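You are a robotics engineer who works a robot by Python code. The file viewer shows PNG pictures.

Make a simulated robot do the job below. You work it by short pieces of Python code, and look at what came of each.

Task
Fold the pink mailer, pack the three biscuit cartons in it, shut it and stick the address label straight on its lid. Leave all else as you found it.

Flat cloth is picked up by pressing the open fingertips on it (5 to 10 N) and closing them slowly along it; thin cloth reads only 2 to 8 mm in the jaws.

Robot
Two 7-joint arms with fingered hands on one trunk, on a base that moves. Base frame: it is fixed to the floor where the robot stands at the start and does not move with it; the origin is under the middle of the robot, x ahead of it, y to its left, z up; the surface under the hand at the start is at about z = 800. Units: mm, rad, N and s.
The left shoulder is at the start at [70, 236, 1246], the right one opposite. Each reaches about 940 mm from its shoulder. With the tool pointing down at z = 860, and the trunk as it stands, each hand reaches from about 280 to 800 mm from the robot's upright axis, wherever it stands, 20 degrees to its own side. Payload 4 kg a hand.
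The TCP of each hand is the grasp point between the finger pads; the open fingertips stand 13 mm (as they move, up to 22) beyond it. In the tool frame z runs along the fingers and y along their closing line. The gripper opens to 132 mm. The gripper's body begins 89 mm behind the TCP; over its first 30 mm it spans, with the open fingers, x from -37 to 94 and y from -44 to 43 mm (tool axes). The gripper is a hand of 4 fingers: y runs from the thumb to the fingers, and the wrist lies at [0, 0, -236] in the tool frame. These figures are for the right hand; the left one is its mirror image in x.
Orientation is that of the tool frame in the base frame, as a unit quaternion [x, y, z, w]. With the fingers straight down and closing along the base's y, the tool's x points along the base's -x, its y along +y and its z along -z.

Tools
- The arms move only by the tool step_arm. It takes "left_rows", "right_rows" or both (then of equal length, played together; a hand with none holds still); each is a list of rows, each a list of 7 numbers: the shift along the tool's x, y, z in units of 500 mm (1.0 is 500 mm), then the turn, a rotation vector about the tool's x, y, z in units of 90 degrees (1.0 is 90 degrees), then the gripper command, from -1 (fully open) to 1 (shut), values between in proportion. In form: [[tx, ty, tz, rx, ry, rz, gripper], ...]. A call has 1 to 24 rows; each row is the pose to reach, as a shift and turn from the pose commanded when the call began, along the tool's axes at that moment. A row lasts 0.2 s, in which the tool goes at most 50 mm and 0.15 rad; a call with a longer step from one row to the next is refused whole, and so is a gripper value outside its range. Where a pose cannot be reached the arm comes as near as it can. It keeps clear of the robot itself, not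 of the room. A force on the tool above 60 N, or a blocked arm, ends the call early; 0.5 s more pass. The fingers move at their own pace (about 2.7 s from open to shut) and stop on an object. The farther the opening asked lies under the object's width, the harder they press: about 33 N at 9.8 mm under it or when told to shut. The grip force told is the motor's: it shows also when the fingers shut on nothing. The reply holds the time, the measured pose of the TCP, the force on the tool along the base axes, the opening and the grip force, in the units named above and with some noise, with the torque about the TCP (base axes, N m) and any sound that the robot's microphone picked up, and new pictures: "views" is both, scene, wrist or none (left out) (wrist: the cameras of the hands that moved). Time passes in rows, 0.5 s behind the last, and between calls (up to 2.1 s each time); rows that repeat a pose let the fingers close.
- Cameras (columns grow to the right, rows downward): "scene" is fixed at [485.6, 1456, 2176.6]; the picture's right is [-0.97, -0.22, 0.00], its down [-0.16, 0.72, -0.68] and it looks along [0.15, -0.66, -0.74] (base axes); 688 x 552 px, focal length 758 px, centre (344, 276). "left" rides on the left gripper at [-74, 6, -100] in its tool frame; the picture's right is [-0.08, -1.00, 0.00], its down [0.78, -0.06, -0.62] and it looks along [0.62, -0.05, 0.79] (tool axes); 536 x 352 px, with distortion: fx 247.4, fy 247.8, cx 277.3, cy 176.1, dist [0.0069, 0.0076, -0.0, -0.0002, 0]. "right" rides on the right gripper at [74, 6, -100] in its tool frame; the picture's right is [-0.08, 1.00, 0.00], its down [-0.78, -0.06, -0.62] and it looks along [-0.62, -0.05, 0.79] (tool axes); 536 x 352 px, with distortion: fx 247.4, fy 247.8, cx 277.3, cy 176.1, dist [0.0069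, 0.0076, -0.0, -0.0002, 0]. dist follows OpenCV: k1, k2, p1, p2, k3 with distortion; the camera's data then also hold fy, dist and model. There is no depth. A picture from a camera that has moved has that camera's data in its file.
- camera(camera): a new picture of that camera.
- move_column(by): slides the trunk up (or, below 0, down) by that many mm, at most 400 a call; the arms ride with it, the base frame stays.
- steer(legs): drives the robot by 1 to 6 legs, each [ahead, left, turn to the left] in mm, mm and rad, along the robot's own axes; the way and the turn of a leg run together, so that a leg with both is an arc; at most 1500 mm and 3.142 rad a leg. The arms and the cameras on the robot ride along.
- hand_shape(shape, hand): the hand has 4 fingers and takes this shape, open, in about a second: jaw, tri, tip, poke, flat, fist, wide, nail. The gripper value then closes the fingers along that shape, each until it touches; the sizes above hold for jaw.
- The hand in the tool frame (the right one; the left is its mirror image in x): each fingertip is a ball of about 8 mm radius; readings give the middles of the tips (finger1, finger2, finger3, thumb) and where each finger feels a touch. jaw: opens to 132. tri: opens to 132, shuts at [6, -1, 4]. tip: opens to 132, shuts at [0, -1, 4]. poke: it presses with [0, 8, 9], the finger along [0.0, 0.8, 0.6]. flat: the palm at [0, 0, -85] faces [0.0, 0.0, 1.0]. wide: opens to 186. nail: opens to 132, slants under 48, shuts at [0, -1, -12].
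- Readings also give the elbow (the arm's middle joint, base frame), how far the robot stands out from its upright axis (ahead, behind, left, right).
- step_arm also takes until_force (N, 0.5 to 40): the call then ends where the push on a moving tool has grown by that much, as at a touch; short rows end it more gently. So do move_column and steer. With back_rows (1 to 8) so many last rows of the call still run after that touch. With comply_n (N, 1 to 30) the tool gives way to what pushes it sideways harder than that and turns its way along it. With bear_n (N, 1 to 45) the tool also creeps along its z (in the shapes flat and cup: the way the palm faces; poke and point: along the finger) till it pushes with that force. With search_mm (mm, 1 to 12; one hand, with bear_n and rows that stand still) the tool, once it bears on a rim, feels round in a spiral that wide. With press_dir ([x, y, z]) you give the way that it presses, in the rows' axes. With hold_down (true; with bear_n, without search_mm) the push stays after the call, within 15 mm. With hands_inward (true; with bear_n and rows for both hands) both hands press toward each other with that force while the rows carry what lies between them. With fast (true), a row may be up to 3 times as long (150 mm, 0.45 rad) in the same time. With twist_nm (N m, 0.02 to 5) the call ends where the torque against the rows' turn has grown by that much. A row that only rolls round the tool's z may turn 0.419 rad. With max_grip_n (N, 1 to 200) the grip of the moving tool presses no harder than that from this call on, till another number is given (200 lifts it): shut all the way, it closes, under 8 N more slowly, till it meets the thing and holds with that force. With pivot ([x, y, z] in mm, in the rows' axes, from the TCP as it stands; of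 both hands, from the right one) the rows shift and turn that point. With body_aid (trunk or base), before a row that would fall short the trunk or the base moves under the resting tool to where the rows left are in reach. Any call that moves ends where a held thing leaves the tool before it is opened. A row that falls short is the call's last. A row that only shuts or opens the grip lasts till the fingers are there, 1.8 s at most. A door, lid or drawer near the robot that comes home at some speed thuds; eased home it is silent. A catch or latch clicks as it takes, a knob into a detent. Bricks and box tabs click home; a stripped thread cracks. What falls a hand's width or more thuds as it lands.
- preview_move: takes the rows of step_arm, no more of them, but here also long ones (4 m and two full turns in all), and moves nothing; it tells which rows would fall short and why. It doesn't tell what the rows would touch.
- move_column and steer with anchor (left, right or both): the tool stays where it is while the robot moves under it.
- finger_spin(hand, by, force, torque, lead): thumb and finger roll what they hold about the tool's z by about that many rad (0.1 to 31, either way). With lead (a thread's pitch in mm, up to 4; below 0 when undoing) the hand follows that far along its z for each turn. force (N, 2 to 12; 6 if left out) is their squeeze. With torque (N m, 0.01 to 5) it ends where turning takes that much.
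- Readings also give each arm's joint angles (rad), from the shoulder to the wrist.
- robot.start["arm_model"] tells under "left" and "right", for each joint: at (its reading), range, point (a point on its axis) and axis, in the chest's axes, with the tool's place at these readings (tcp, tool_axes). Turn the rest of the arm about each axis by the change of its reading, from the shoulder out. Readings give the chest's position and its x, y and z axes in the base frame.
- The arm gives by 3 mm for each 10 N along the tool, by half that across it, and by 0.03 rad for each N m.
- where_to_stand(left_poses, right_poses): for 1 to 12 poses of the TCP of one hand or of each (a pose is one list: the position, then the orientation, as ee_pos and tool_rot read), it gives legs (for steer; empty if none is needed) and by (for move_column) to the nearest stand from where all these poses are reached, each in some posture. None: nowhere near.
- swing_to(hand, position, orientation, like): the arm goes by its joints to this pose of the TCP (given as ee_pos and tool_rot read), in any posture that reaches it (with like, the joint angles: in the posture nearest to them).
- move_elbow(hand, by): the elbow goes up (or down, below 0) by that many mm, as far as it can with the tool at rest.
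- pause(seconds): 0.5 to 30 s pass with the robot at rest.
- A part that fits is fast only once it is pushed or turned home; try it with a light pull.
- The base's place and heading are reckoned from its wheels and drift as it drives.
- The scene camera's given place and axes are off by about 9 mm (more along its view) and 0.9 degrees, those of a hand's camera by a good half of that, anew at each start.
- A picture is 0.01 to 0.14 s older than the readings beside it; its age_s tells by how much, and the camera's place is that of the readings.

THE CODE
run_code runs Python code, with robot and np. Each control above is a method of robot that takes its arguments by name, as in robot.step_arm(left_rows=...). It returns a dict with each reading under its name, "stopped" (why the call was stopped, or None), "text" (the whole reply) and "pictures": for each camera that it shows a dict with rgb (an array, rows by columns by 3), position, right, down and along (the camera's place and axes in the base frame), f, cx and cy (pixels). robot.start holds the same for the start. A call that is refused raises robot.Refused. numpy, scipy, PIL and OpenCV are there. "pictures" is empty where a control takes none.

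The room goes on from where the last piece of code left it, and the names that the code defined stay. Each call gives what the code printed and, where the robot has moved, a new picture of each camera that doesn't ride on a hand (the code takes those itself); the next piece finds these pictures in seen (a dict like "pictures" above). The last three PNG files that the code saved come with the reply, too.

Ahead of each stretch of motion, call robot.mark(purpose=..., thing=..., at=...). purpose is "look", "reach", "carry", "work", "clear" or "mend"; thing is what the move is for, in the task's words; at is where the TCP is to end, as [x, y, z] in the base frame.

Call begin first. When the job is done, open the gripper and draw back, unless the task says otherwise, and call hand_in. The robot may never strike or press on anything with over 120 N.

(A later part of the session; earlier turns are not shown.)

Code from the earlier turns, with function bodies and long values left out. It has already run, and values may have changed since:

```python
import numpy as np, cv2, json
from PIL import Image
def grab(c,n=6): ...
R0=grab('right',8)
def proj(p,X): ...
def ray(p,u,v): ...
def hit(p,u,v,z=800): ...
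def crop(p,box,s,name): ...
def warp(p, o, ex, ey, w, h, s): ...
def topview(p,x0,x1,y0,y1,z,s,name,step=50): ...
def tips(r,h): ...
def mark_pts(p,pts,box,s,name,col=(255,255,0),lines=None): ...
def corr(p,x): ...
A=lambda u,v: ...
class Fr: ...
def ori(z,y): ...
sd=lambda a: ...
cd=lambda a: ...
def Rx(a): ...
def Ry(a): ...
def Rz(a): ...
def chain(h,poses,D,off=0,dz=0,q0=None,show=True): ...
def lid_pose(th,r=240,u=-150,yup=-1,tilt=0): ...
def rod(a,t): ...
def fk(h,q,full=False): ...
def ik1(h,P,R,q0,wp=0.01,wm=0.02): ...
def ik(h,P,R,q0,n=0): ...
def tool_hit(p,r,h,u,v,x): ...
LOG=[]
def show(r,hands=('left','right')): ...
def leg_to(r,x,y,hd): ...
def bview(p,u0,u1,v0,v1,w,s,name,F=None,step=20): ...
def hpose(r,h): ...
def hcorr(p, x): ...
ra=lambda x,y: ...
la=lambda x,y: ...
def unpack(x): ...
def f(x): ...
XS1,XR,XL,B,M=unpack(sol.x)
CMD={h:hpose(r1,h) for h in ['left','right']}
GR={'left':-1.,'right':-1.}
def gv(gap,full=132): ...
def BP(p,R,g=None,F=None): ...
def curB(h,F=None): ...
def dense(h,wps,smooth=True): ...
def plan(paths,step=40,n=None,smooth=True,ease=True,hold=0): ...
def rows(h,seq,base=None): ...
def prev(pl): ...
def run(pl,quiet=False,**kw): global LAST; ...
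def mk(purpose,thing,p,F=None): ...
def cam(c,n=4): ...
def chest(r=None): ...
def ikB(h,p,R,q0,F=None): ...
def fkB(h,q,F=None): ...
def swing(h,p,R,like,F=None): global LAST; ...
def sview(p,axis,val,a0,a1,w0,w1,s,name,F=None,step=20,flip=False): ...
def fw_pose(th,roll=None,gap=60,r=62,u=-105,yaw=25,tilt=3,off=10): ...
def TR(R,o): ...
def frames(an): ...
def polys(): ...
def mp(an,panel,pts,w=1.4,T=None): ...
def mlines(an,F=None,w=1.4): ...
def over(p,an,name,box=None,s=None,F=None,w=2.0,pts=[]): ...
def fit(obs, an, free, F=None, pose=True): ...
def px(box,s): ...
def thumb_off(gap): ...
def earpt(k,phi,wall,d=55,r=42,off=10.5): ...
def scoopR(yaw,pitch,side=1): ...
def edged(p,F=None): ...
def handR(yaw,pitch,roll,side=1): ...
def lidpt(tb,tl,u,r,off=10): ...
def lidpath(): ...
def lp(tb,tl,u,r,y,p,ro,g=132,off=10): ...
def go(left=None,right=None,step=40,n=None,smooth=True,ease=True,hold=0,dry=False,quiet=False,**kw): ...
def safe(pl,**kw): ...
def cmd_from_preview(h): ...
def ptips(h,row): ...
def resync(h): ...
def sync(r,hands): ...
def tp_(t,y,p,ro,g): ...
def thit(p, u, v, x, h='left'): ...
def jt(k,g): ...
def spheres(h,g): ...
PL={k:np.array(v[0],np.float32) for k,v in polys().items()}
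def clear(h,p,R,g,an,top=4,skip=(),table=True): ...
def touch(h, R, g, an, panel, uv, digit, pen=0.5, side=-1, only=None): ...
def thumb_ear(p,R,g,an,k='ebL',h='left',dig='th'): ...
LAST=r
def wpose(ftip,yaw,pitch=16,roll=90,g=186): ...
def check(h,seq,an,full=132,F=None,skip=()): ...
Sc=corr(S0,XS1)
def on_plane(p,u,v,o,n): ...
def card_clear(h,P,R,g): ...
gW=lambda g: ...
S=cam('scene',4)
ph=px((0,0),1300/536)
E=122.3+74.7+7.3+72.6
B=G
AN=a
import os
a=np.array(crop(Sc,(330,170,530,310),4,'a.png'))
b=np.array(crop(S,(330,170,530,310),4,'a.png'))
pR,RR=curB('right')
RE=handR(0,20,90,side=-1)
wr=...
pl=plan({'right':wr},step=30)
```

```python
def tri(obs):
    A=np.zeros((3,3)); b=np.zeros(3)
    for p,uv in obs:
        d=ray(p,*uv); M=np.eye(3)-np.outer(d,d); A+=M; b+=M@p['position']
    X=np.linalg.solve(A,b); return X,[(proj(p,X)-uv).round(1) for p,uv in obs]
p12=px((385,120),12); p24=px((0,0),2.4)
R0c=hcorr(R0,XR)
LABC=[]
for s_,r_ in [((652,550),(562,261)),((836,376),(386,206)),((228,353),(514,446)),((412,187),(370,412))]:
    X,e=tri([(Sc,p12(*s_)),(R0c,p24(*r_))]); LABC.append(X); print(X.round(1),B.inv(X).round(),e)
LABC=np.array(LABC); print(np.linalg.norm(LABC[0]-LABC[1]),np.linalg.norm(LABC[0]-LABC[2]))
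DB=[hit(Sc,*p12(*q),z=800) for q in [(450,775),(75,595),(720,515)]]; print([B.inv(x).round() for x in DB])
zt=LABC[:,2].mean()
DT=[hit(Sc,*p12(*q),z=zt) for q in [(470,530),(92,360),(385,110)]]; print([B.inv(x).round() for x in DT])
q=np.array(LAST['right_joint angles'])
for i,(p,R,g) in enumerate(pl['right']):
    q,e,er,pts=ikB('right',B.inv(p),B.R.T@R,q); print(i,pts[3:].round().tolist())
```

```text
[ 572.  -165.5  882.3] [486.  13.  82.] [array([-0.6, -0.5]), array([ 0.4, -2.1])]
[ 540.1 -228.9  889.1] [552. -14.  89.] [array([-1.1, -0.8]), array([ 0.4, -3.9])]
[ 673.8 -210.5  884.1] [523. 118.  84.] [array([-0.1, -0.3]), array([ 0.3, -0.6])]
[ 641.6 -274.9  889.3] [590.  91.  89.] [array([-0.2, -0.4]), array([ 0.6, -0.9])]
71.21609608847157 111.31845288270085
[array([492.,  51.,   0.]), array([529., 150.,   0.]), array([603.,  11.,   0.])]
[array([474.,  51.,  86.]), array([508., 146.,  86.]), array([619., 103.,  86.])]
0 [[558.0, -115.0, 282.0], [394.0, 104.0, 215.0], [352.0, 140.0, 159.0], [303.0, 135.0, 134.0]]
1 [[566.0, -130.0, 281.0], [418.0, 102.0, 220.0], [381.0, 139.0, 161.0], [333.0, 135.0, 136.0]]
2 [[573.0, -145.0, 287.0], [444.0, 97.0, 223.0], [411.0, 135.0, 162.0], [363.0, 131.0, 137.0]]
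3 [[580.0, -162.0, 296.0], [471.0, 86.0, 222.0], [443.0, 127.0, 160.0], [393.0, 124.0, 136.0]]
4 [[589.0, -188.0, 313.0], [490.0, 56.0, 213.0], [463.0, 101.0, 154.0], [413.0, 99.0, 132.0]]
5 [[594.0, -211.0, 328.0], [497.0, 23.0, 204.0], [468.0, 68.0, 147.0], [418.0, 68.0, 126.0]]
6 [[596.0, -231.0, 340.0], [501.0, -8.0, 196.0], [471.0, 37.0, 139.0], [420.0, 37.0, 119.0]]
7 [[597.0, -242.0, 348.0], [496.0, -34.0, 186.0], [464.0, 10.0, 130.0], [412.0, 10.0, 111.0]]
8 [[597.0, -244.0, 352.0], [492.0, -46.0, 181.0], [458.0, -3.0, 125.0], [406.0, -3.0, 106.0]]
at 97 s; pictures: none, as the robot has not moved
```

```python
DISP=np.array([B.P([u,v,88]) for u,v in [(474,51),(486,13),(552,-14),(590,10),(619,103),(508,146)]])
def disp_clear(h,P,R,g,q):
    q,e,er,pts=ikB(h,B.inv(P),B.R.T@R,q); pts=B.P(pts) if False else np.array([B.P(x) for x in pts])
    X=np.vstack([pts[3]+(pts[4]-pts[3])*t for t in np.linspace(0,1,6)]+[pts[5],pts[6]])
    e=np.array([max(0,-cv2.pointPolygonTest(DISP[:,:2].astype(np.float32),(float(a),float(b)),True)) for a,b in X[:,:2]])
    return round((np.hypot(e,X[:,2]-888)-52).min()),q
RE1=handR(0,29,90,side=-1)
wr=[BP((190,119,56),RR,-1),BP((243,108,62),handR(-2,30,90,-1),-1),BP((248,50,58),handR(0,31,90,-1),-1),BP((228,-3,46),RE1,-1)]
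pl=plan({'right':wr},step=30); q=np.array(LAST['right_joint angles'])
ok=True
for i,(p,R,g) in enumerate(pl['right']):
    dc,q=disp_clear('right',p,R,132,q); c=clear('right',B.inv(p),B.R.T@R,132,AN,2); print(i,B.inv(p).round(),c,dc); ok&=dc>18
if ok:
    mk('mend','pink mailer: right ears',(228,-3,46))
    r=safe(pl)
    r=robot.hand_shape(shape='wide',hand='right'); LAST=r; GR['right']=-1; show(r); print(r['right_fingertips'])
    S=cam('scene',4); R_=cam('right',2)
    over(S,AN,'s.png',(310,170,530,440)); over(R_,AN,'r.png')
```

```text
0 [143. 121.  51.] [(7.0, 'ebR', 'thpip'), (17.4, 'table', 'f3tip')] 97
1 [172. 120.  54.] [(18.2, 'ebR', 'thmid'), (20.8, 'table', 'f3tip')] 87
2 [201. 118.  57.] [(24.7, 'table', 'f3tip'), (29.0, 'ebR', 'thtip')] 68
3 [230. 115.  61.] [(29.1, 'table', 'f3tip'), (45.6, 'ebR', 'thtip')] 54
4 [244.  94.  61.] [(30.9, 'table', 'f3tip'), (47.6, 'iR', 'thtip')] 49
5 [247.  64.  59.] [(28.9, 'table', 'f3tip'), (45.5, 'iR', 'thtip')] 44
6 [247.  35.  56.] [(25.3, 'table', 'f3tip'), (38.8, 'iR', 'f3tip')] 40
7 [235.   9.  50.] [(17.7, 'iR', 'f3tip'), (19.0, 'table', 'f3tip')] 37
8 [228.  -3.  46.] [(12.5, 'iR', 'f3tip'), (12.7, 'ebR', 'f1tip')] 38
t 99.7 stopped: None
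  left B [-130.    69.6   88.9] F [-0.8 -1.4  6.2] gap 142.0 gf 0.1 q [ 2.21  0.35 -2.13  1.88 -0.93  0.45  1.64]
  right B [227.9  -2.1  45.8] F [-0.1 -0.8 -0.6] gap 130.7 gf 0.1 q [ 1.52  1.9  -1.86  2.23 -0.65  0.69  2.32]
   left_touch: [[-30.0, 77.1, 4.8], -, -, -] | right joints allow a turn about the tool's z of: [0.698, -5.236] | stops so far: 1, the hardest at 64 N
   err right [-0.1  0.9 -0.2] [-0.2  0.1 -0.1]
t 100.6 stopped: None
  left B [-129.8   69.6   88.8] F [-0.4 -2.   5.3] gap 141.7 gf 0.1 q [ 2.21  0.35 -2.13  1.88 -0.92  0.45  1.64]
  right B [228.7  -3.   46.3] F [-0.2 -0.1 -0.1] gap 184.6 gf 0.1 q [ 1.52  1.9  -1.86  2.23 -0.65  0.69  2.32]
   left_touch: [[-28.7, 77.8, 4.9], -, -, -] | stops so far: 1, the hardest at 64 N
[[22.8, 101.4, -11.7], [0.5, 100.9, -11.7], [-22.7, 101.5, -12.8], [1.1, -100.4, -15.8]]
at 101 s; pictures: scene, s.png, r.png
```

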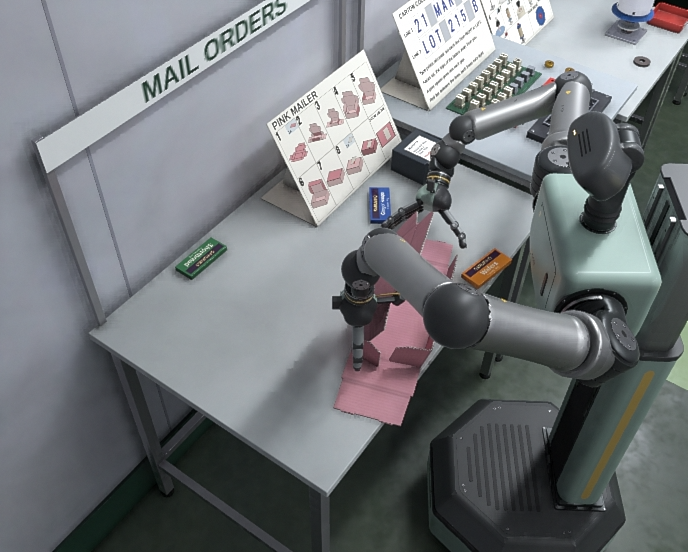

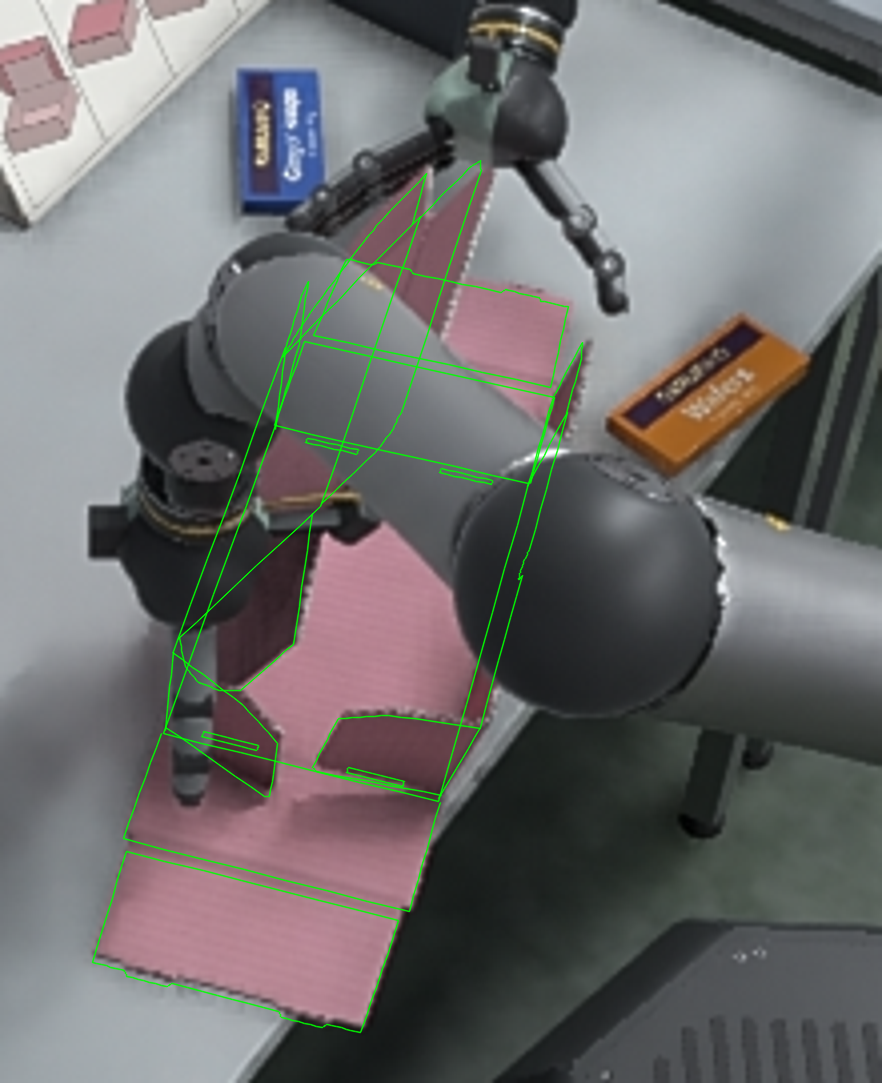

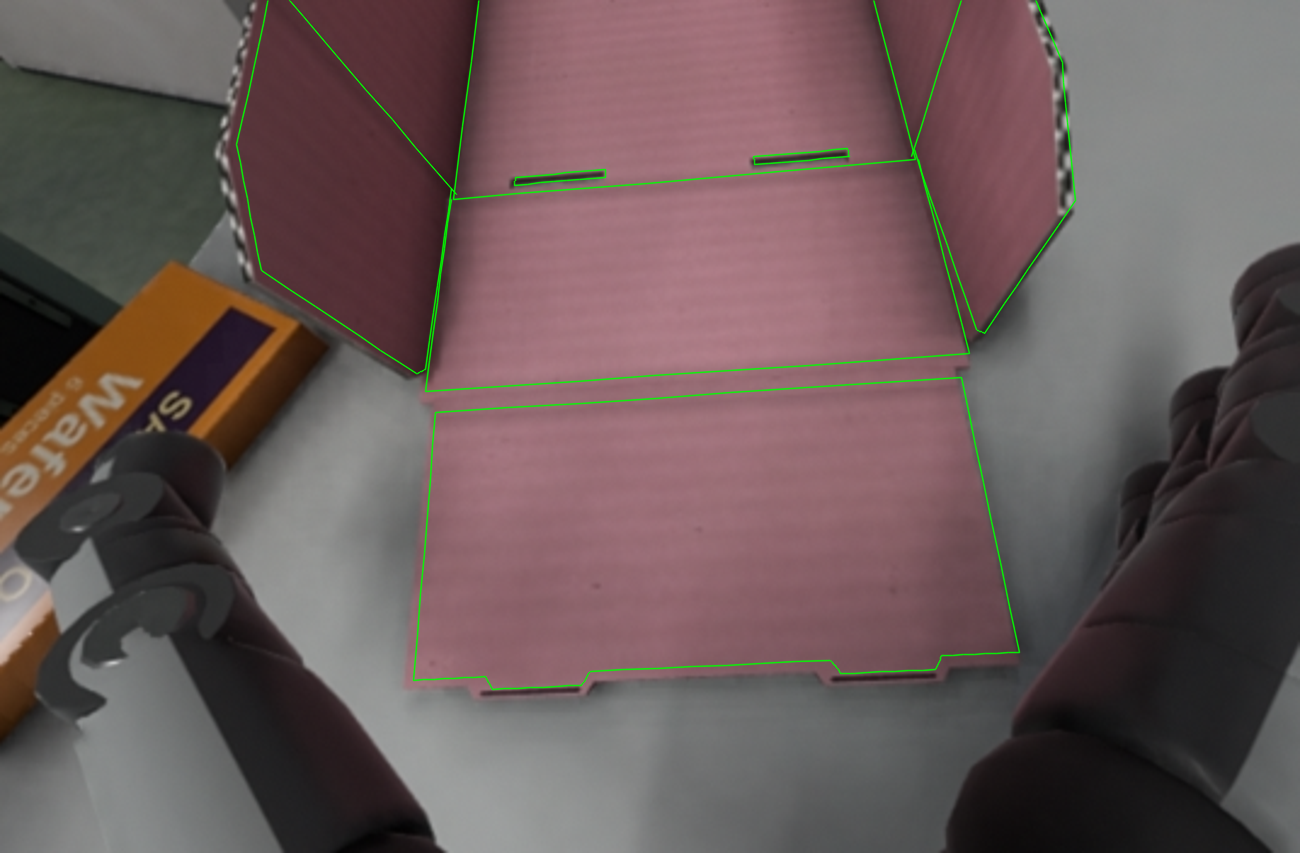

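```python
obs=[(R_,'base',(116.4,-57.8),ph(512,183)),(R_,'base',(116.4,-25.8),ph(604,175)),(R_,'base',(116.4,25.8),ph(753,161)),(R_,'base',(116.4,57.8),ph(849,154)),
(R_,'iR',(E,-72.8),ph(407,688)),(R_,'iR',(E,72.8),ph(1019,662)),(R_,'efR',(194.3,-136),ph(247,280)),(R_,'efR',(169.8,-147.8),ph(221,155)),(R_,'ebR',(194.3,136),ph(1066,212)),(R_,'ebR',(169.8,147.8),ph(1057,62)),
(S,'iL',(-E,72.8),px((310,170),1083/270)(93,955)),(S,'iL',(-E,-72.8),px((310,170),1083/270)(364,1028))]
G,a=fit(obs,AN,['f','efR','ebR'],F=B)
B=G; AN=a
def ear_push(h,p,R,g,an,k,dig):
    nm,C,rad=spheres(h,g); X=p+C@R.T; sel=[i for i,n in enumerate(nm) if n.startswith(dig)]
    last=None
    for phi in np.arange(178,-12,-1.0):
        T=frames(dict(an,**{k:phi}))[k]; Q=(X[sel]-T[:3,3])@T[:3,:3]
        e=np.array([max(0,-cv2.pointPolygonTest(PL[k],(float(a_),float(b_)),True)) for a_,b_ in Q[:,:2]]); d=np.hypot(e,np.abs(Q[:,2]-1.4))-rad[sel]-1.4
        if d.min()<0:
            i=d.argmin(); return int(phi),nm[sel[i]],round(abs(Q[i,0])-119.8),round(abs(Q[i,1])-79.2)
    return None
# candidate waypoints: TCP u,v,w,gap,pitch, assumed front wall
WP=[(166,-6,40,186,22,77),(172,-5,40,150,21,80),(175,-3,40,112,20,84),(168,-2,40,76,19,84),(152,-3,40,48,18,78),(132,-6,41,38,18,70),(106,-9,42,44,18,60),(84,-12,43,72,18,54),(72,-13,43,92,18,52)]
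for u,v,w,g,pt,f in WP:
    R=handR(0,pt,90,-1); an=dict(AN,f=f,b=91); p=np.array([u,v,w])
    print((u,v,w,g),ear_push('right',p,R,g,an,'efR','th'),ear_push('right',p,R,g,an,'ebR','f'),clear('right',p,R,g,an,3,skip=('efR','ebR')))
```

```text
res [ 0.4  0.5 -0.1  0.7 -0.1  1.3 -0.7  0.8  1.3 -0.4 -0.3 -1.  -0.1 -0.3
 -0.2 -0.5  0.3 -1.6 -0.3  3.1  0.1  1.  -0.7  0.4]
shift [ 1.6 -0.4  0. ] turn -0.03 {'f': 74.5, 'efR': -0.2, 'ebR': -1.9}
(166, -6, 40, 186) (5, 'thmid', 81, 54) (5, 'f2mid', 81, 53) [(14.7, 'table', 'f3tip'), (16.8, 'oR', 'f3tip'), (19.7, 'iR', 'f3dip')]
(172, -5, 40, 150) (12, 'thmid', 81, 49) (13, 'f2mid', 81, 50) [(7.7, 'oR', 'f3tip'), (10.5, 'table', 'f3tip'), (14.3, 'iR', 'f3dip')]
(175, -3, 40, 112) (27, 'thtip', 52, 36) (34, 'f1tip', 45, 59) [(5.6, 'oR', 'f3tip'), (8.4, 'table', 'f3tip'), (12.7, 'iR', 'f3dip')]
(168, -2, 40, 76) (47, 'thtip', 55, 34) (54, 'f1tip', 49, 59) [(5.5, 'oR', 'f3tip'), (8.3, 'table', 'f3tip'), (14.8, 'iR', 'f3mid')]
(152, -3, 40, 48) (70, 'thtip', 56, 28) (78, 'f1tip', 52, 60) [(5.5, 'oR', 'f3tip'), (8.3, 'table', 'f3tip'), (15.8, 'iR', 'box')]
(132, -6, 41, 38) (92, 'thtip', 55, 21) (99, 'f1tip', 56, 61) [(6.5, 'oR', 'f3tip'), (9.3, 'table', 'f3tip'), (10.8, 'base', 'f3tip')]
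(106, -9, 42, 44) (119, 'thtip', 55, 15) (123, 'f1tip', 62, 62) [(7.5, 'base', 'f3tip'), (10.3, 'table', 'f3tip'), (11.0, 'oR', 'f3dist')]
(84, -12, 43, 72) (144, 'thtip', 56, 20) (144, 'f1dip', 45, 68) [(8.5, 'base', 'f3tip'), (11.3, 'table', 'f3tip'), (13.9, 'wR', 'f1pip')]
(72, -13, 43, 92) (157, 'thtip', 61, 25) (156, 'f1dip', 50, 68) [(8.5, 'base', 'f3tip'), (11.3, 'table', 'f3tip'), (13.2, 'wR', 'f1pip')]
at 101 s; pictures: none, as the robot has not moved
```

```python
mk('work','pink mailer: fold the right ears in',(152,-1,39))
H_=lambda u,v,w,g,pt:BP((u,v,w),handR(0,pt,90,-1),gW(g))
pl1=plan({'right':[H_(195,-6,42,186,25),H_(168,-6,39,186,22)]},step=22,ease=False)
CMDs=dict(CMD); GRs=dict(GR)
def chain(h,*parts):
    # parts: (waypoints, n rows); planned one after the other
    c,g=CMD[h],GR[h]; out=[]
    for wps,n in parts:
        s=plan({h:wps},n=n,ease=False)[h]; out+=s; CMD[h]=(s[-1][0],s[-1][1]); GR[h]=s[-1][2]
    CMD[h],GR[h]=c,g; return out
seq=chain('right',([H_(195,-6,42,186,25),H_(168,-6,39,186,22)],4),([H_(171,-4,39,150,21)],4),([H_(174,-1,39,112,20)],4),([H_(167,1,39,76,19)],4),([H_(151,0,39,50,18)],4))
seq+=[seq[-1]]
r=safe({'right':seq})
S=cam('scene',4); R_=cam('right',2)
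an=dict(AN,f=80,efR=70,ebR=76)
over(S,an,'s.png',(310,170,530,440)); over(R_,an,'r.png')
```

```text
t 104.1 stopped: stopped in row 15 (right hand): the held thing left the tool; the commanded pose is now the measured one
  left B [-131.6   70.2   89.3] F [-1.6  0.7  2. ] gap 140.5 gf 0.1 q [ 2.21  0.35 -2.13  1.88 -0.93  0.45  1.64]
  right B [173.5  -0.7  38.4] F [ 0.7  0.7 -0.9] gap 171.2 gf 4.9 q [ 1.49  1.78 -2.03  2.23 -0.33  0.67  2.37]
   left_touch: [[-29.7, 76.7, 5.7], -, -, -] | right_touch: [-, -, -, [3.7, -79.1, -24.7]] | right joints allow a turn about the tool's z of: [0.524, -5.411] | stops so far: 1, the hardest at 64 N | stopped in row 15 (right hand): the held thing left the tool; the commanded pose is now the measured one
   err right [ 0.9 -0.3 -1. ] [-0.1 -0.  -0.1]
at 104 s; pictures: scene, s.png, r.png
```

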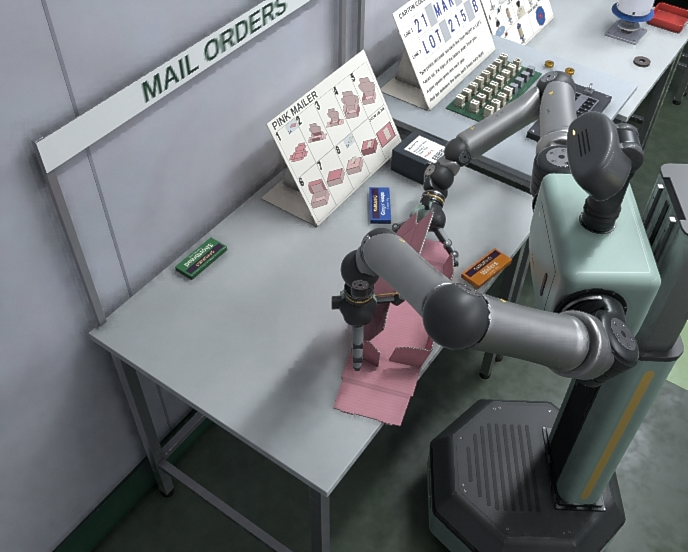

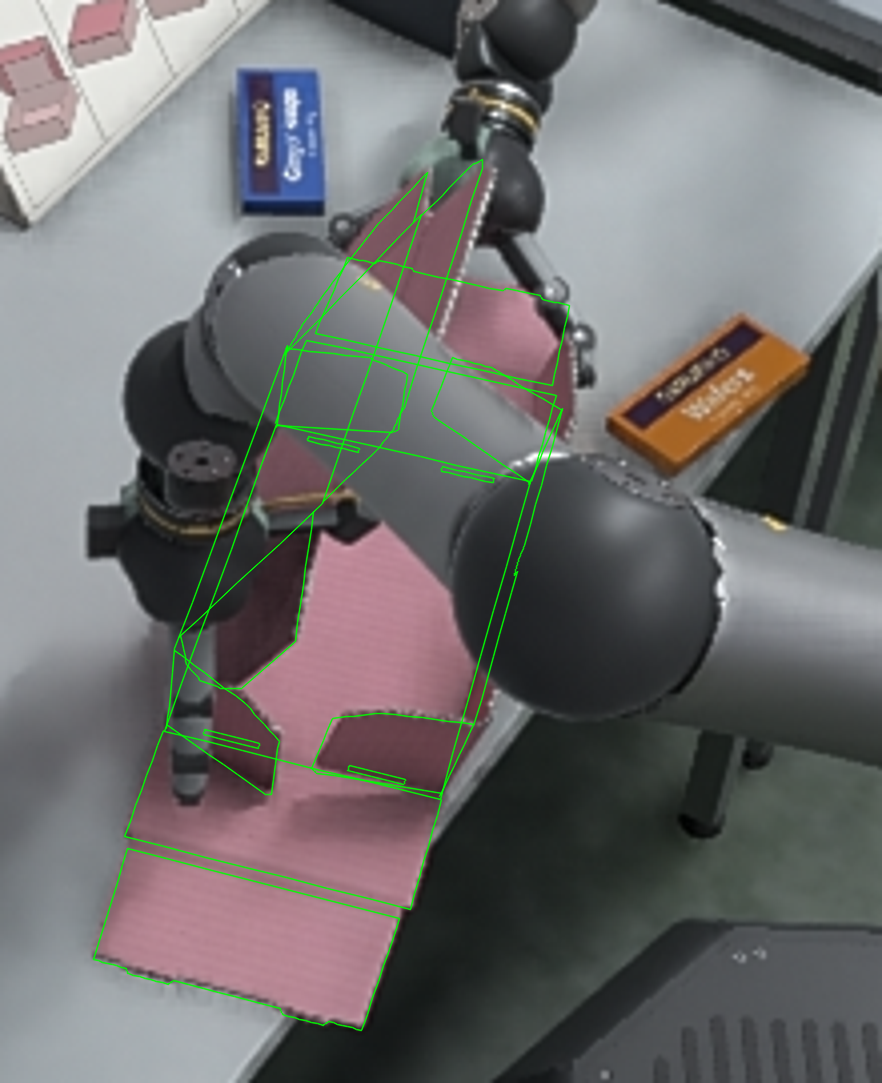

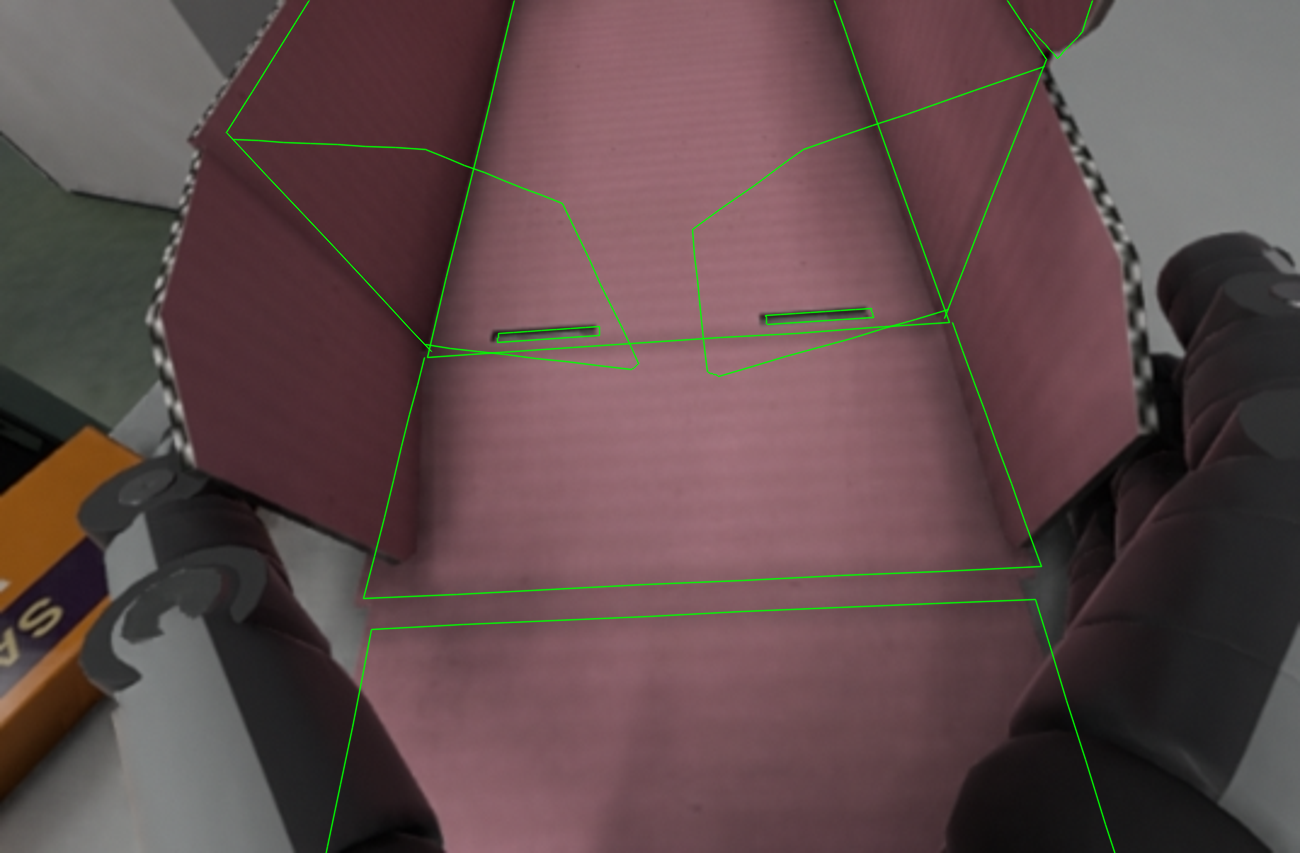

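```python
resync('left'); resync('right')
for t in LOG[-22:]:
    d=dict(l.split(': ',1) for l in t.split('\n') if ': ' in l)
    print(d.get('clock'),'L',d.get('left_shape'),d.get('left_finger_gap'),d.get('left_finger_force'),d.get('left_touch'),'| R',d.get('right_finger_gap'),d.get('right_finger_force'),[l[:90] for l in t.split('\n') if l.startswith('stopped')])
print(LAST['right_fingertips'],LAST['left_fingertips'])
```

```text
40.9 L jaw 98.4 0.0 None | R 117.6 0.0 []
45.5 L jaw 131.5 0.0 None | R 118.4 0.1 []
50.0 L jaw 99.1 0.1 None | R 132.0 0.0 []
51.1 L jaw 99.1 0.0 None | R 132.0 0.0 []
53.2 L jaw 125.4 0.0 [-, -, -, [-7.1, -70.7, 3.9]] | R 132.0 0.0 []
55.2 L jaw 127.5 0.0 [-, -, -, [-8.9, -49.7, -52.2]] | R 132.0 0.2 []
59.1 L jaw 130.6 0.1 [-, -, -, [-5.9, -83.0, 2.8]] | R 130.9 0.1 []
60.9 L jaw 130.5 0.0 [-, -, -, [6.3, -80.5, 12.0]] | R 132.0 0.0 []
61.8 L jaw 130.7 0.0 [-, -, -, [6.4, -80.8, 12.1]] | R 131.4 0.1 []
63.2 L jaw 130.4 0.1 [-, -, -, [-0.3, -85.1, 3.7]] | R 131.1 0.0 []
69.1 L jaw 64.3 0.0 None | R 130.8 0.1 []
72.6 L jaw 24.5 9.4 [-, [-5.3, 25.4, 13.4], -, [4.9, -19.4, -6.8]] | R 131.3 0.1 []
75.7 L jaw 20.6 0.0 [[-17.7, 17.4, 14.6], [-5.3, 16.2, 14.9], -, -] | R 131.6 0.0 ['stopped in row 10 (left hand): the held thing left the tool; the commanded pose is now the']
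77.7 L jaw 23.3 0.0 [-, -, [28.5, 24.9, 10.0], [3.6, -59.1, -40.1]] | R 131.3 0.0 []
78.8 L jaw 23.8 0.2 [-, -, [28.0, 24.5, 9.6], -] | R 131.8 0.1 []
80.7 L jaw 61.1 0.1 None | R 131.8 0.0 []
84.3 L wide 185.4 0.1 [[-24.7, 89.1, -22.1], -, -, -] | R 131.7 0.0 []
86.3 L wide 185.4 0.1 [[-23.5, 89.0, -24.2], -, -, -] | R 131.8 0.2 []
91.1 L wide 123.5 9.6 [[-27.1, 59.6, 8.1], -, -, -] | R 131.9 0.0 ['stopped in row 20 (left hand): the held thing left the tool; the commanded pose is now the']
96.7 L wide 138.2 0.1 [[-27.5, 72.2, 6.8], -, -, -] | R 130.7 0.0 ['stopped in row 19 (left hand): the force on the tool passed its limit at 64 N (the reading']
99.7 L wide 142.0 0.1 [[-30.0, 77.1, 4.8], -, -, -] | R 130.7 0.1 []
104.1 L wide 140.5 0.1 [[-29.7, 76.7, 5.7], -, -, -] | R 171.2 4.9 ['stopped in row 15 (right hand): the held thing left the tool; the commanded pose is now th']
[[22.7, 93.6, -7.0], [0.0, 90.8, -5.4], [-22.8, 92.4, -5.9], [0.6, -93.6, -9.3]] [[-23.1, 80.7, 1.2], [0.6, 80.5, 1.4], [22.9, 80.1, 2.7], [-0.1, -81.7, -0.1]]
at 104 s; pictures: scene
```

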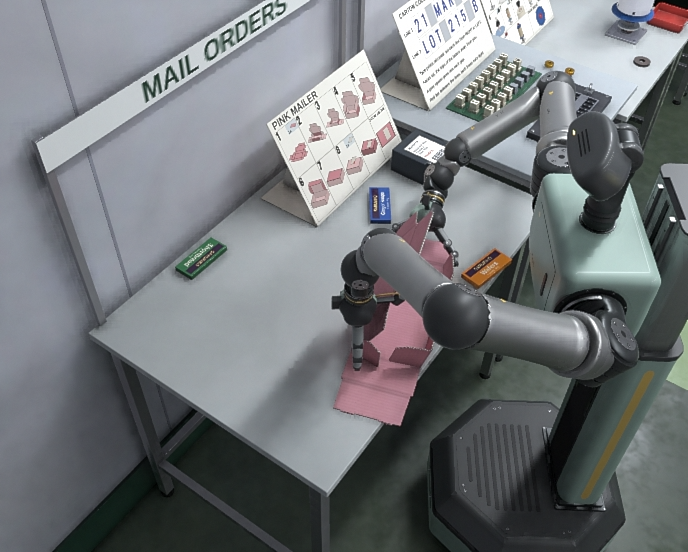

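```python
pR,_=curB('right'); print(pR)
GR['right']=gW(150)
seq=chain('right',([H_(174,-1,39,110,20)],5),([H_(173,0,39,84,20)],5),([H_(170,1,39,66,19)],4))
seq+=[seq[-1]]*2
r=safe({'right':seq},max_grip_n=200); print(r['right_fingertips'])
S=cam('scene',4); R_=cam('right',2)
an=dict(AN,f=80,efR=50,ebR=50)
over(S,an,'s.png',(310,170,530,440)); over(R_,an,'r.png')
```

```text
[172.60010996  -0.4030765   39.38856055]
t 107.4 stopped: None
  left B [-131.6   70.1   89.1] F [-0.9  0.9  1.6] gap 141.5 gf 0.0 q [ 2.21  0.35 -2.13  1.88 -0.92  0.45  1.64]
  right B [170.6   2.   39.4] F [1.7 0.5 0.5] gap 159.3 gf 5.2 q [ 1.49  1.77 -2.03  2.22 -0.31  0.68  2.38]
   left_mean force: [0.13, 1.19, 2.09] | right_mean force: [-0.2, -1.53, -0.43] | right_touch: [-, [1.1, 69.6, -26.8], -, [3.3, -69.1, -23.8]] | right joints allow a turn about the tool's z of: [0.524, -5.411] | stops so far: 1, the hardest at 64 N
   err right [0.6 1.  0.4] [-0.1  0.2  0.1]
[[23.5, 85.4, -2.1], [-0.1, 84.6, -1.9], [-22.9, 84.9, -1.6], [0.3, -86.3, -3.1]]
at 107 s; pictures: scene, s.png, r.png
```

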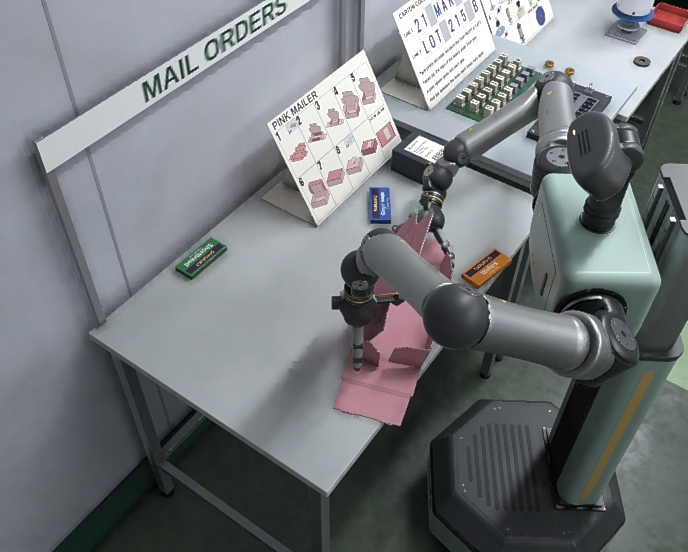

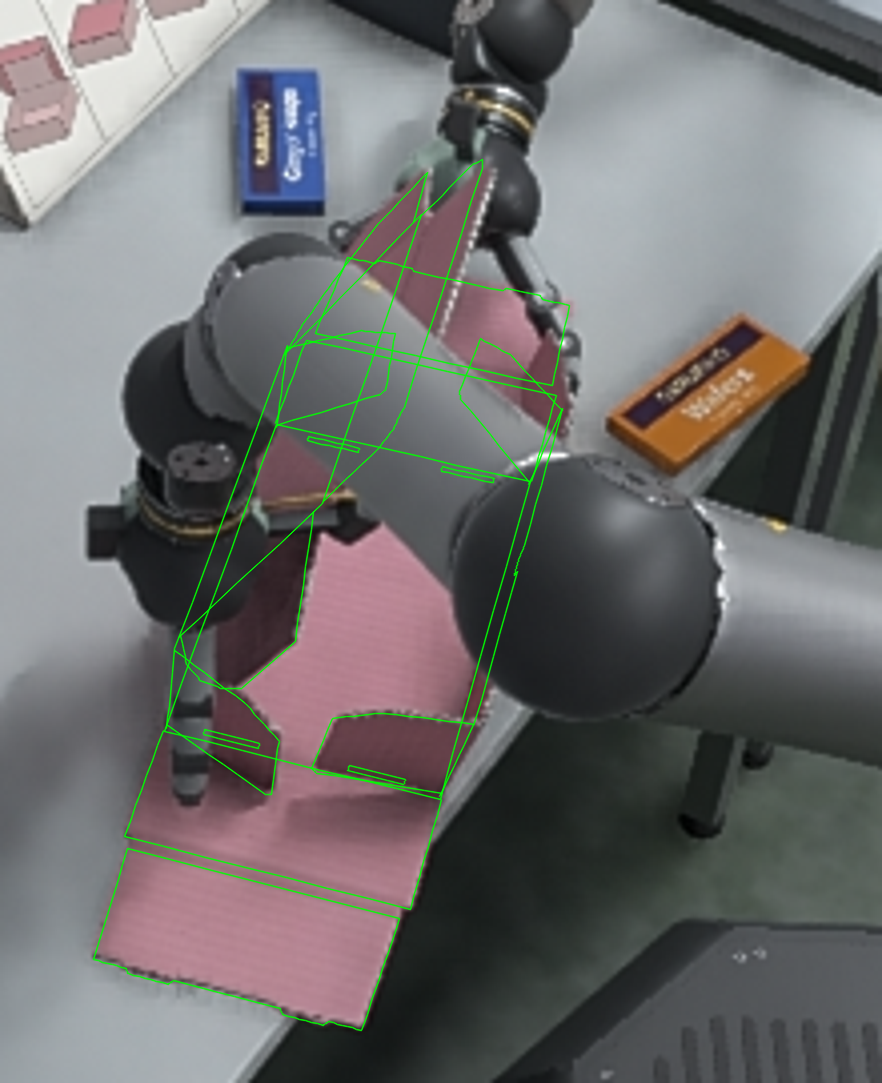

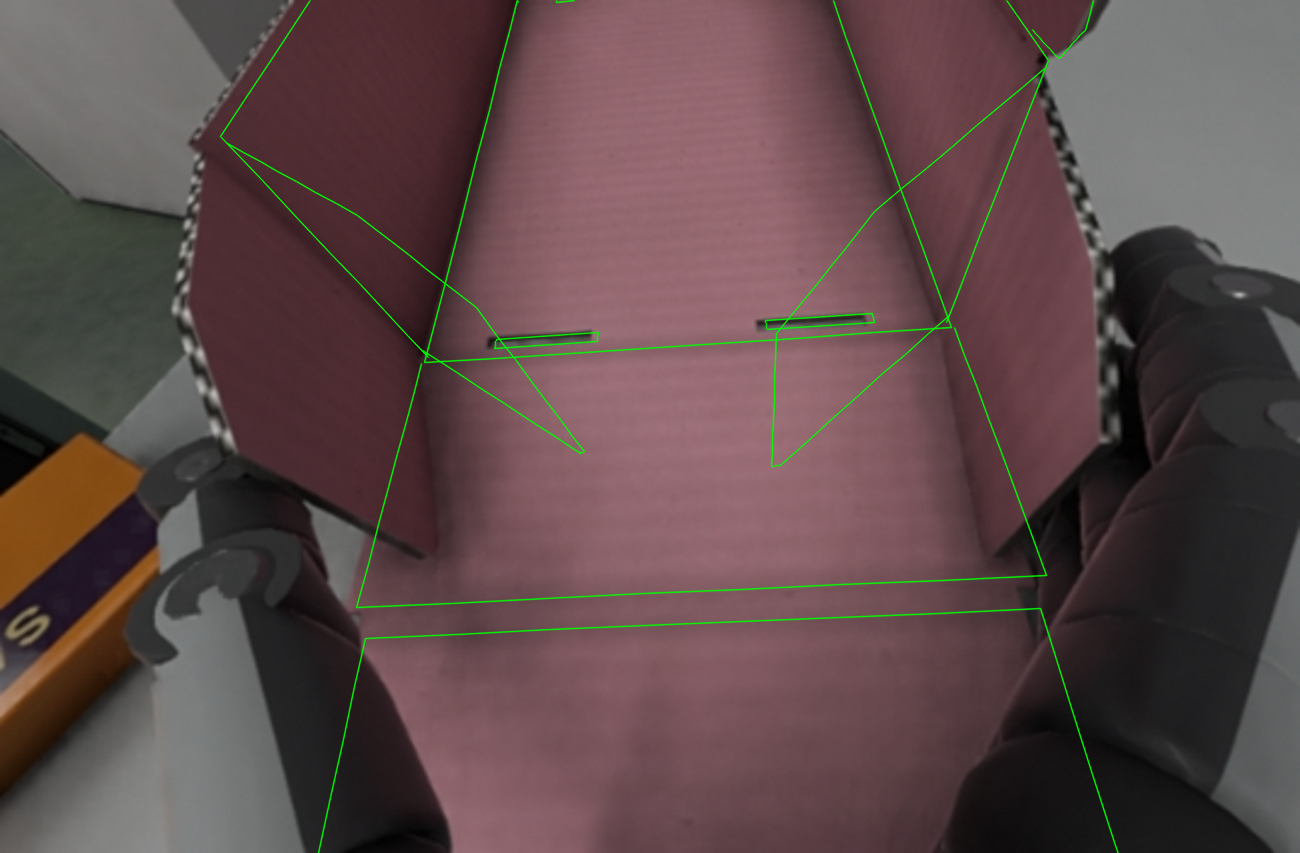

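```python
p_,R__=CMD['right']
r=run({'right':[(p_,R__,1.0)]*3}); print(r['right_fingertips'])
```

```text
t 108.5 stopped: None
  left B [-131.6   70.1   89.1] F [-0.8  0.4  0.8] gap 141.5 gf 0.0 q [ 2.21  0.35 -2.13  1.88 -0.92  0.45  1.64]
  right B [170.6   2.   39.5] F [ 0.8 -0.4 -0.1] gap 158.2 gf 4.7 q [ 1.49  1.77 -2.03  2.22 -0.31  0.68  2.38]
   left_mean force: [0.01, 1.02, 1.51] | right_mean force: [-0.25, -1.75, -0.03] | right_touch: [-, [1.3, 69.5, -26.4], -, [3.9, -68.8, -23.3]] | right joints allow a turn about the tool's z of: [0.524, -5.411] | stops so far: 1, the hardest at 64 N
   err right [0.6 1.  0.5] [-0.1 -0.1  0.1]
[[22.8, 83.5, -1.8], [-0.1, 84.6, -1.9], [-22.9, 84.9, -1.6], [-0.2, -85.4, -2.9]]
at 109 s; pictures: scene
```

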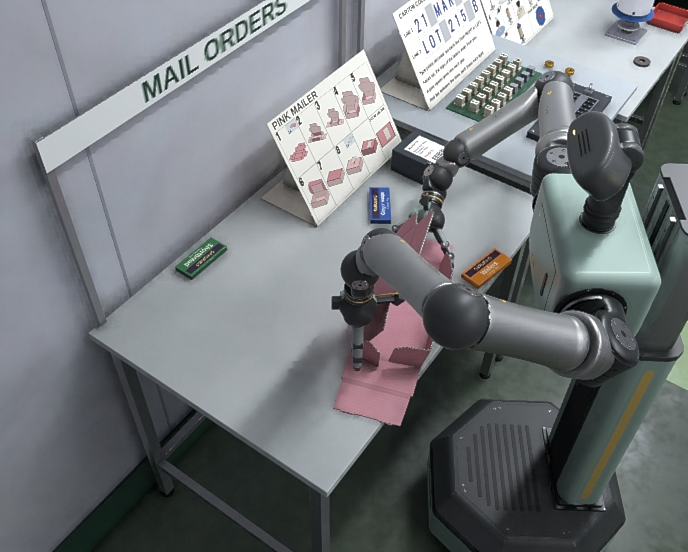

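```python
r=robot.hand_shape(shape='jaw',hand='right'); LAST=r; GR['right']=-1; show(r); print(r['right_fingertips'])
R_=cam('right',2); over(R_,dict(AN,f=78,efR=20,ebR=20),'r.png'); print(curB('right')[0]); resync('right'); print(curB('right')[0])
```

```text
t 109.4 stopped: None
  left B [-131.6   70.1   89.1] F [-1.3  0.3  2. ] gap 141.5 gf 0.1 q [ 2.21  0.35 -2.13  1.88 -0.92  0.45  1.64]
  right B [170.6   2.   39.6] F [ 2.1 -0.5  0.6] gap 131.7 gf 0.0 q [ 1.49  1.77 -2.03  2.22 -0.31  0.68  2.38]
   right_touch: [[23.0, 62.8, -17.0], [1.3, 59.9, -25.7], -, [2.8, -59.9, -20.3]] | stops so far: 1, the hardest at 64 N
[[23.8, 76.0, 3.6], [0.1, 75.9, 4.1], [-23.0, 74.5, 4.5], [-0.2, -77.7, 1.8]]
[170.   1.  39.]
[170.01930188   0.91874966  38.74538713]
at 110 s; pictures: scene, r.png
```

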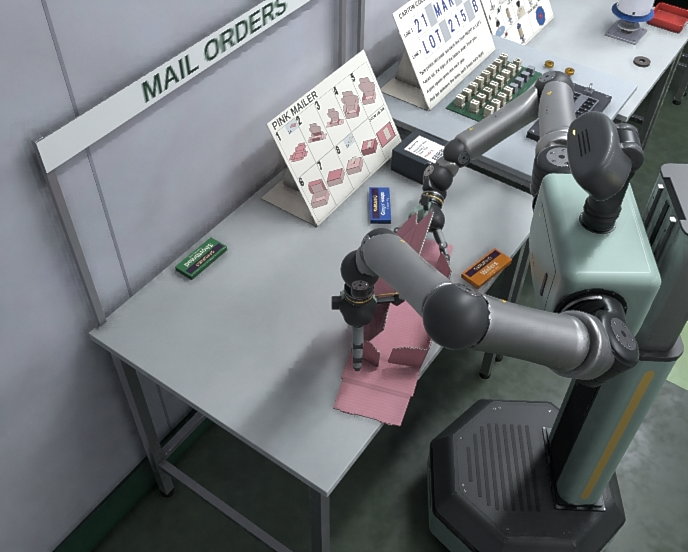

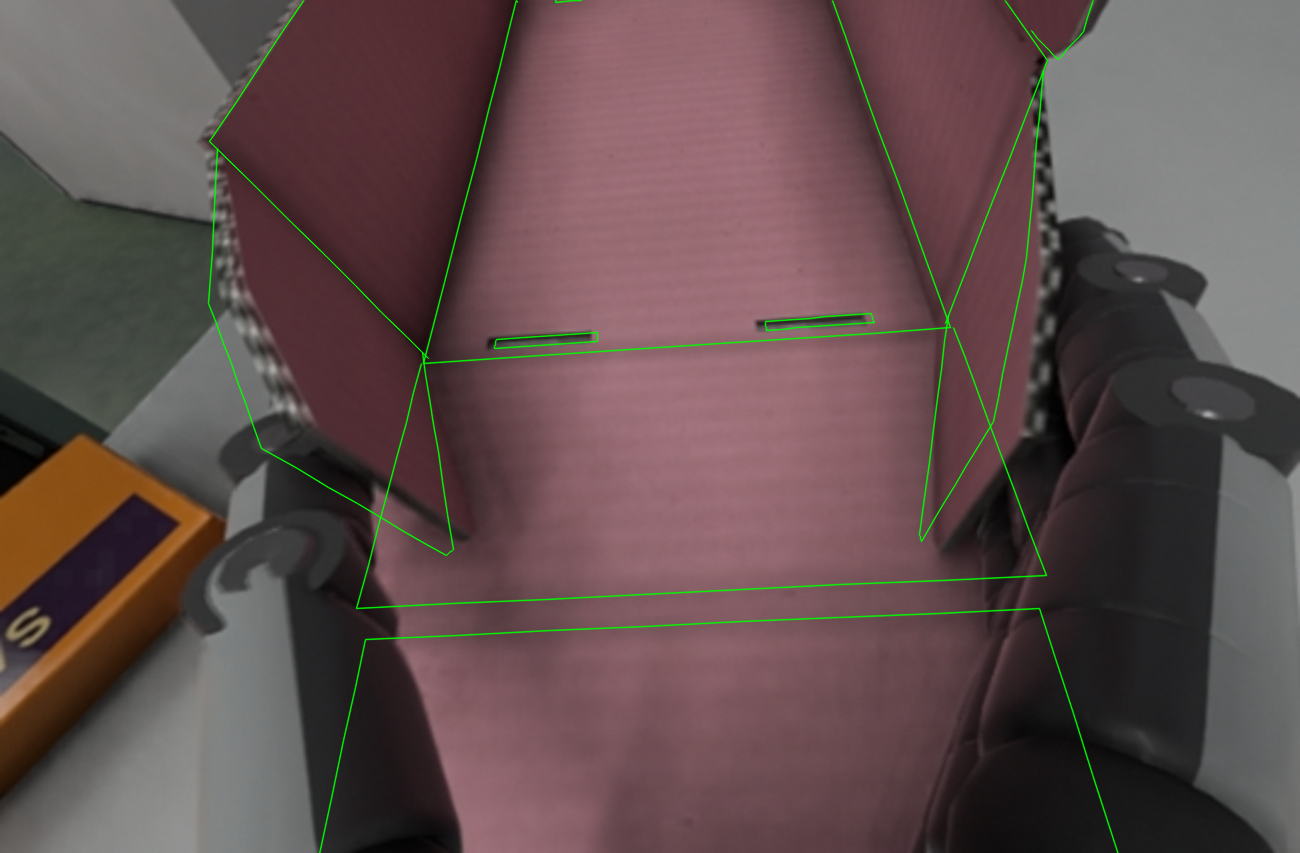

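```python
J_=lambda u,v,w,g,pt:BP((u,v,w),handR(0,pt,90,-1),gv(g))
seq=chain('right',([J_(174,1,39,96,19)],6),([J_(171,1,39,60,19)],6))
seq+=[seq[-1]]
r=safe({'right':seq}); print(r['right_fingertips'])
R_=cam('right',2); over(R_,dict(AN,f=80,efR=45,ebR=45),'r.png')
```

```text
t 113.5 stopped: None
  left B [-131.6   70.    89.4] F [-1.1 -1.2  4.6] gap 141.5 gf 0.1 q [ 2.21  0.35 -2.13  1.88 -0.92  0.46  1.64]
  right B [171.    1.8  40.2] F [ 1.2  1.  -0.1] gap 78.3 gf 5.5 q [ 1.48  1.77 -2.03  2.22 -0.31  0.68  2.38]
   right_touch: [[23.8, 42.4, 8.6], -, -, [3.3, -41.0, 9.8]] | right joints allow a turn about the tool's z of: [0.524, -5.411] | stops so far: 1, the hardest at 64 N
   err right [-0.   0.8  1.2] [-0.1 -0.1  0.1]
[[23.3, 47.9, 4.9], [0.8, 46.3, 4.6], [-22.4, 46.3, 6.0], [0.2, -46.3, 4.0]]
at 114 s; pictures: scene, r.png
```

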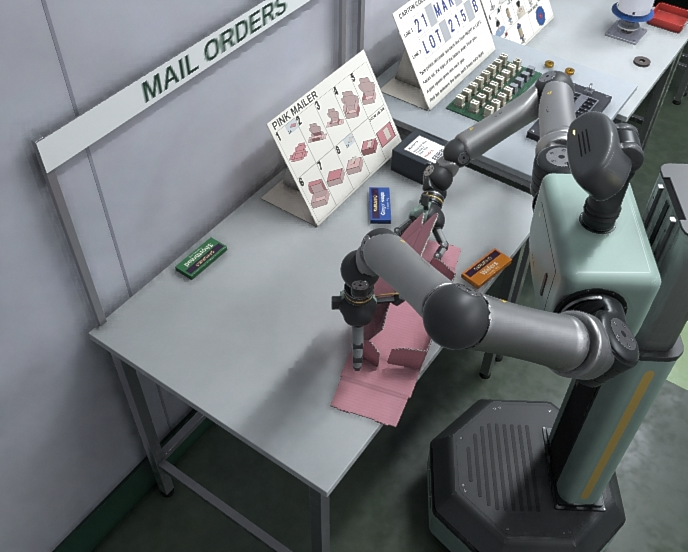

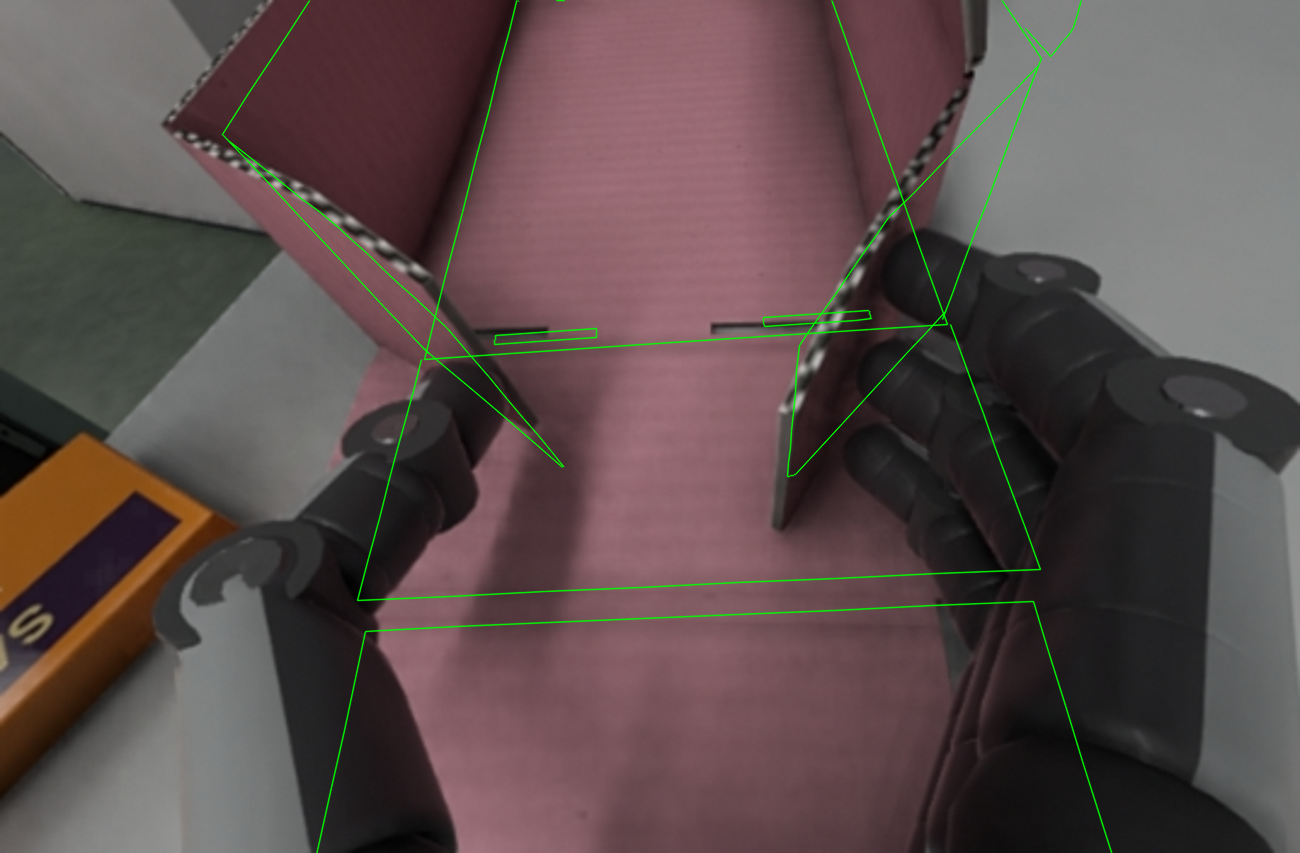

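```python
S=cam('scene',4)
crop(S,(320,230,520,440),5,'s.png'); crop(R_,(0,0,536,352),1300/536,'r.png')
obs=[(R_,'base',(116.4,-25.8),ph(548,330)),(R_,'base',(116.4,25.8),ph(711,328)),(R_,'oR',(197,80),ph(940,600)),
(R_,'f',(119.8,-152.8),ph(166,122)),(R_,'efR',(169.8,-147.8),ph(318,200)),(R_,'efR',(194.3,-136),ph(428,276)),(R_,'ebR',(194.3,136),ph(786,408)),(R_,'ebR',(194.3,84),ph(777,528)),(R_,'b',(119.8,152.8),ph(973,68)),
(S,'iL',(-E,72.8),np.array([331.5,404.5])),(S,'iL',(-E,-72.8),np.array([396.5,425.5]))]
G,a=fit(obs,dict(AN,efR=50,ebR=35),['f','efR','ebR','b'],F=B)
over(R_,a,'r2.png',F=G)
```

```text
res [-2.1  1.3 -1.2  0.6  2.9 -2.6  1.5 -0.2 -1.7 -2.5  1.   1.2  1.4 -0.8
 -2.2  1.5 -0.8  4.  -1.   1.3 -0.6  1.2]
shift [ 0.4 -9.9  0. ] turn -3.45 {'f': 83.2, 'efR': 57.2, 'ebR': 30.0, 'b': 90.4}
at 114 s; pictures: s.png, r.png, r2.png
```

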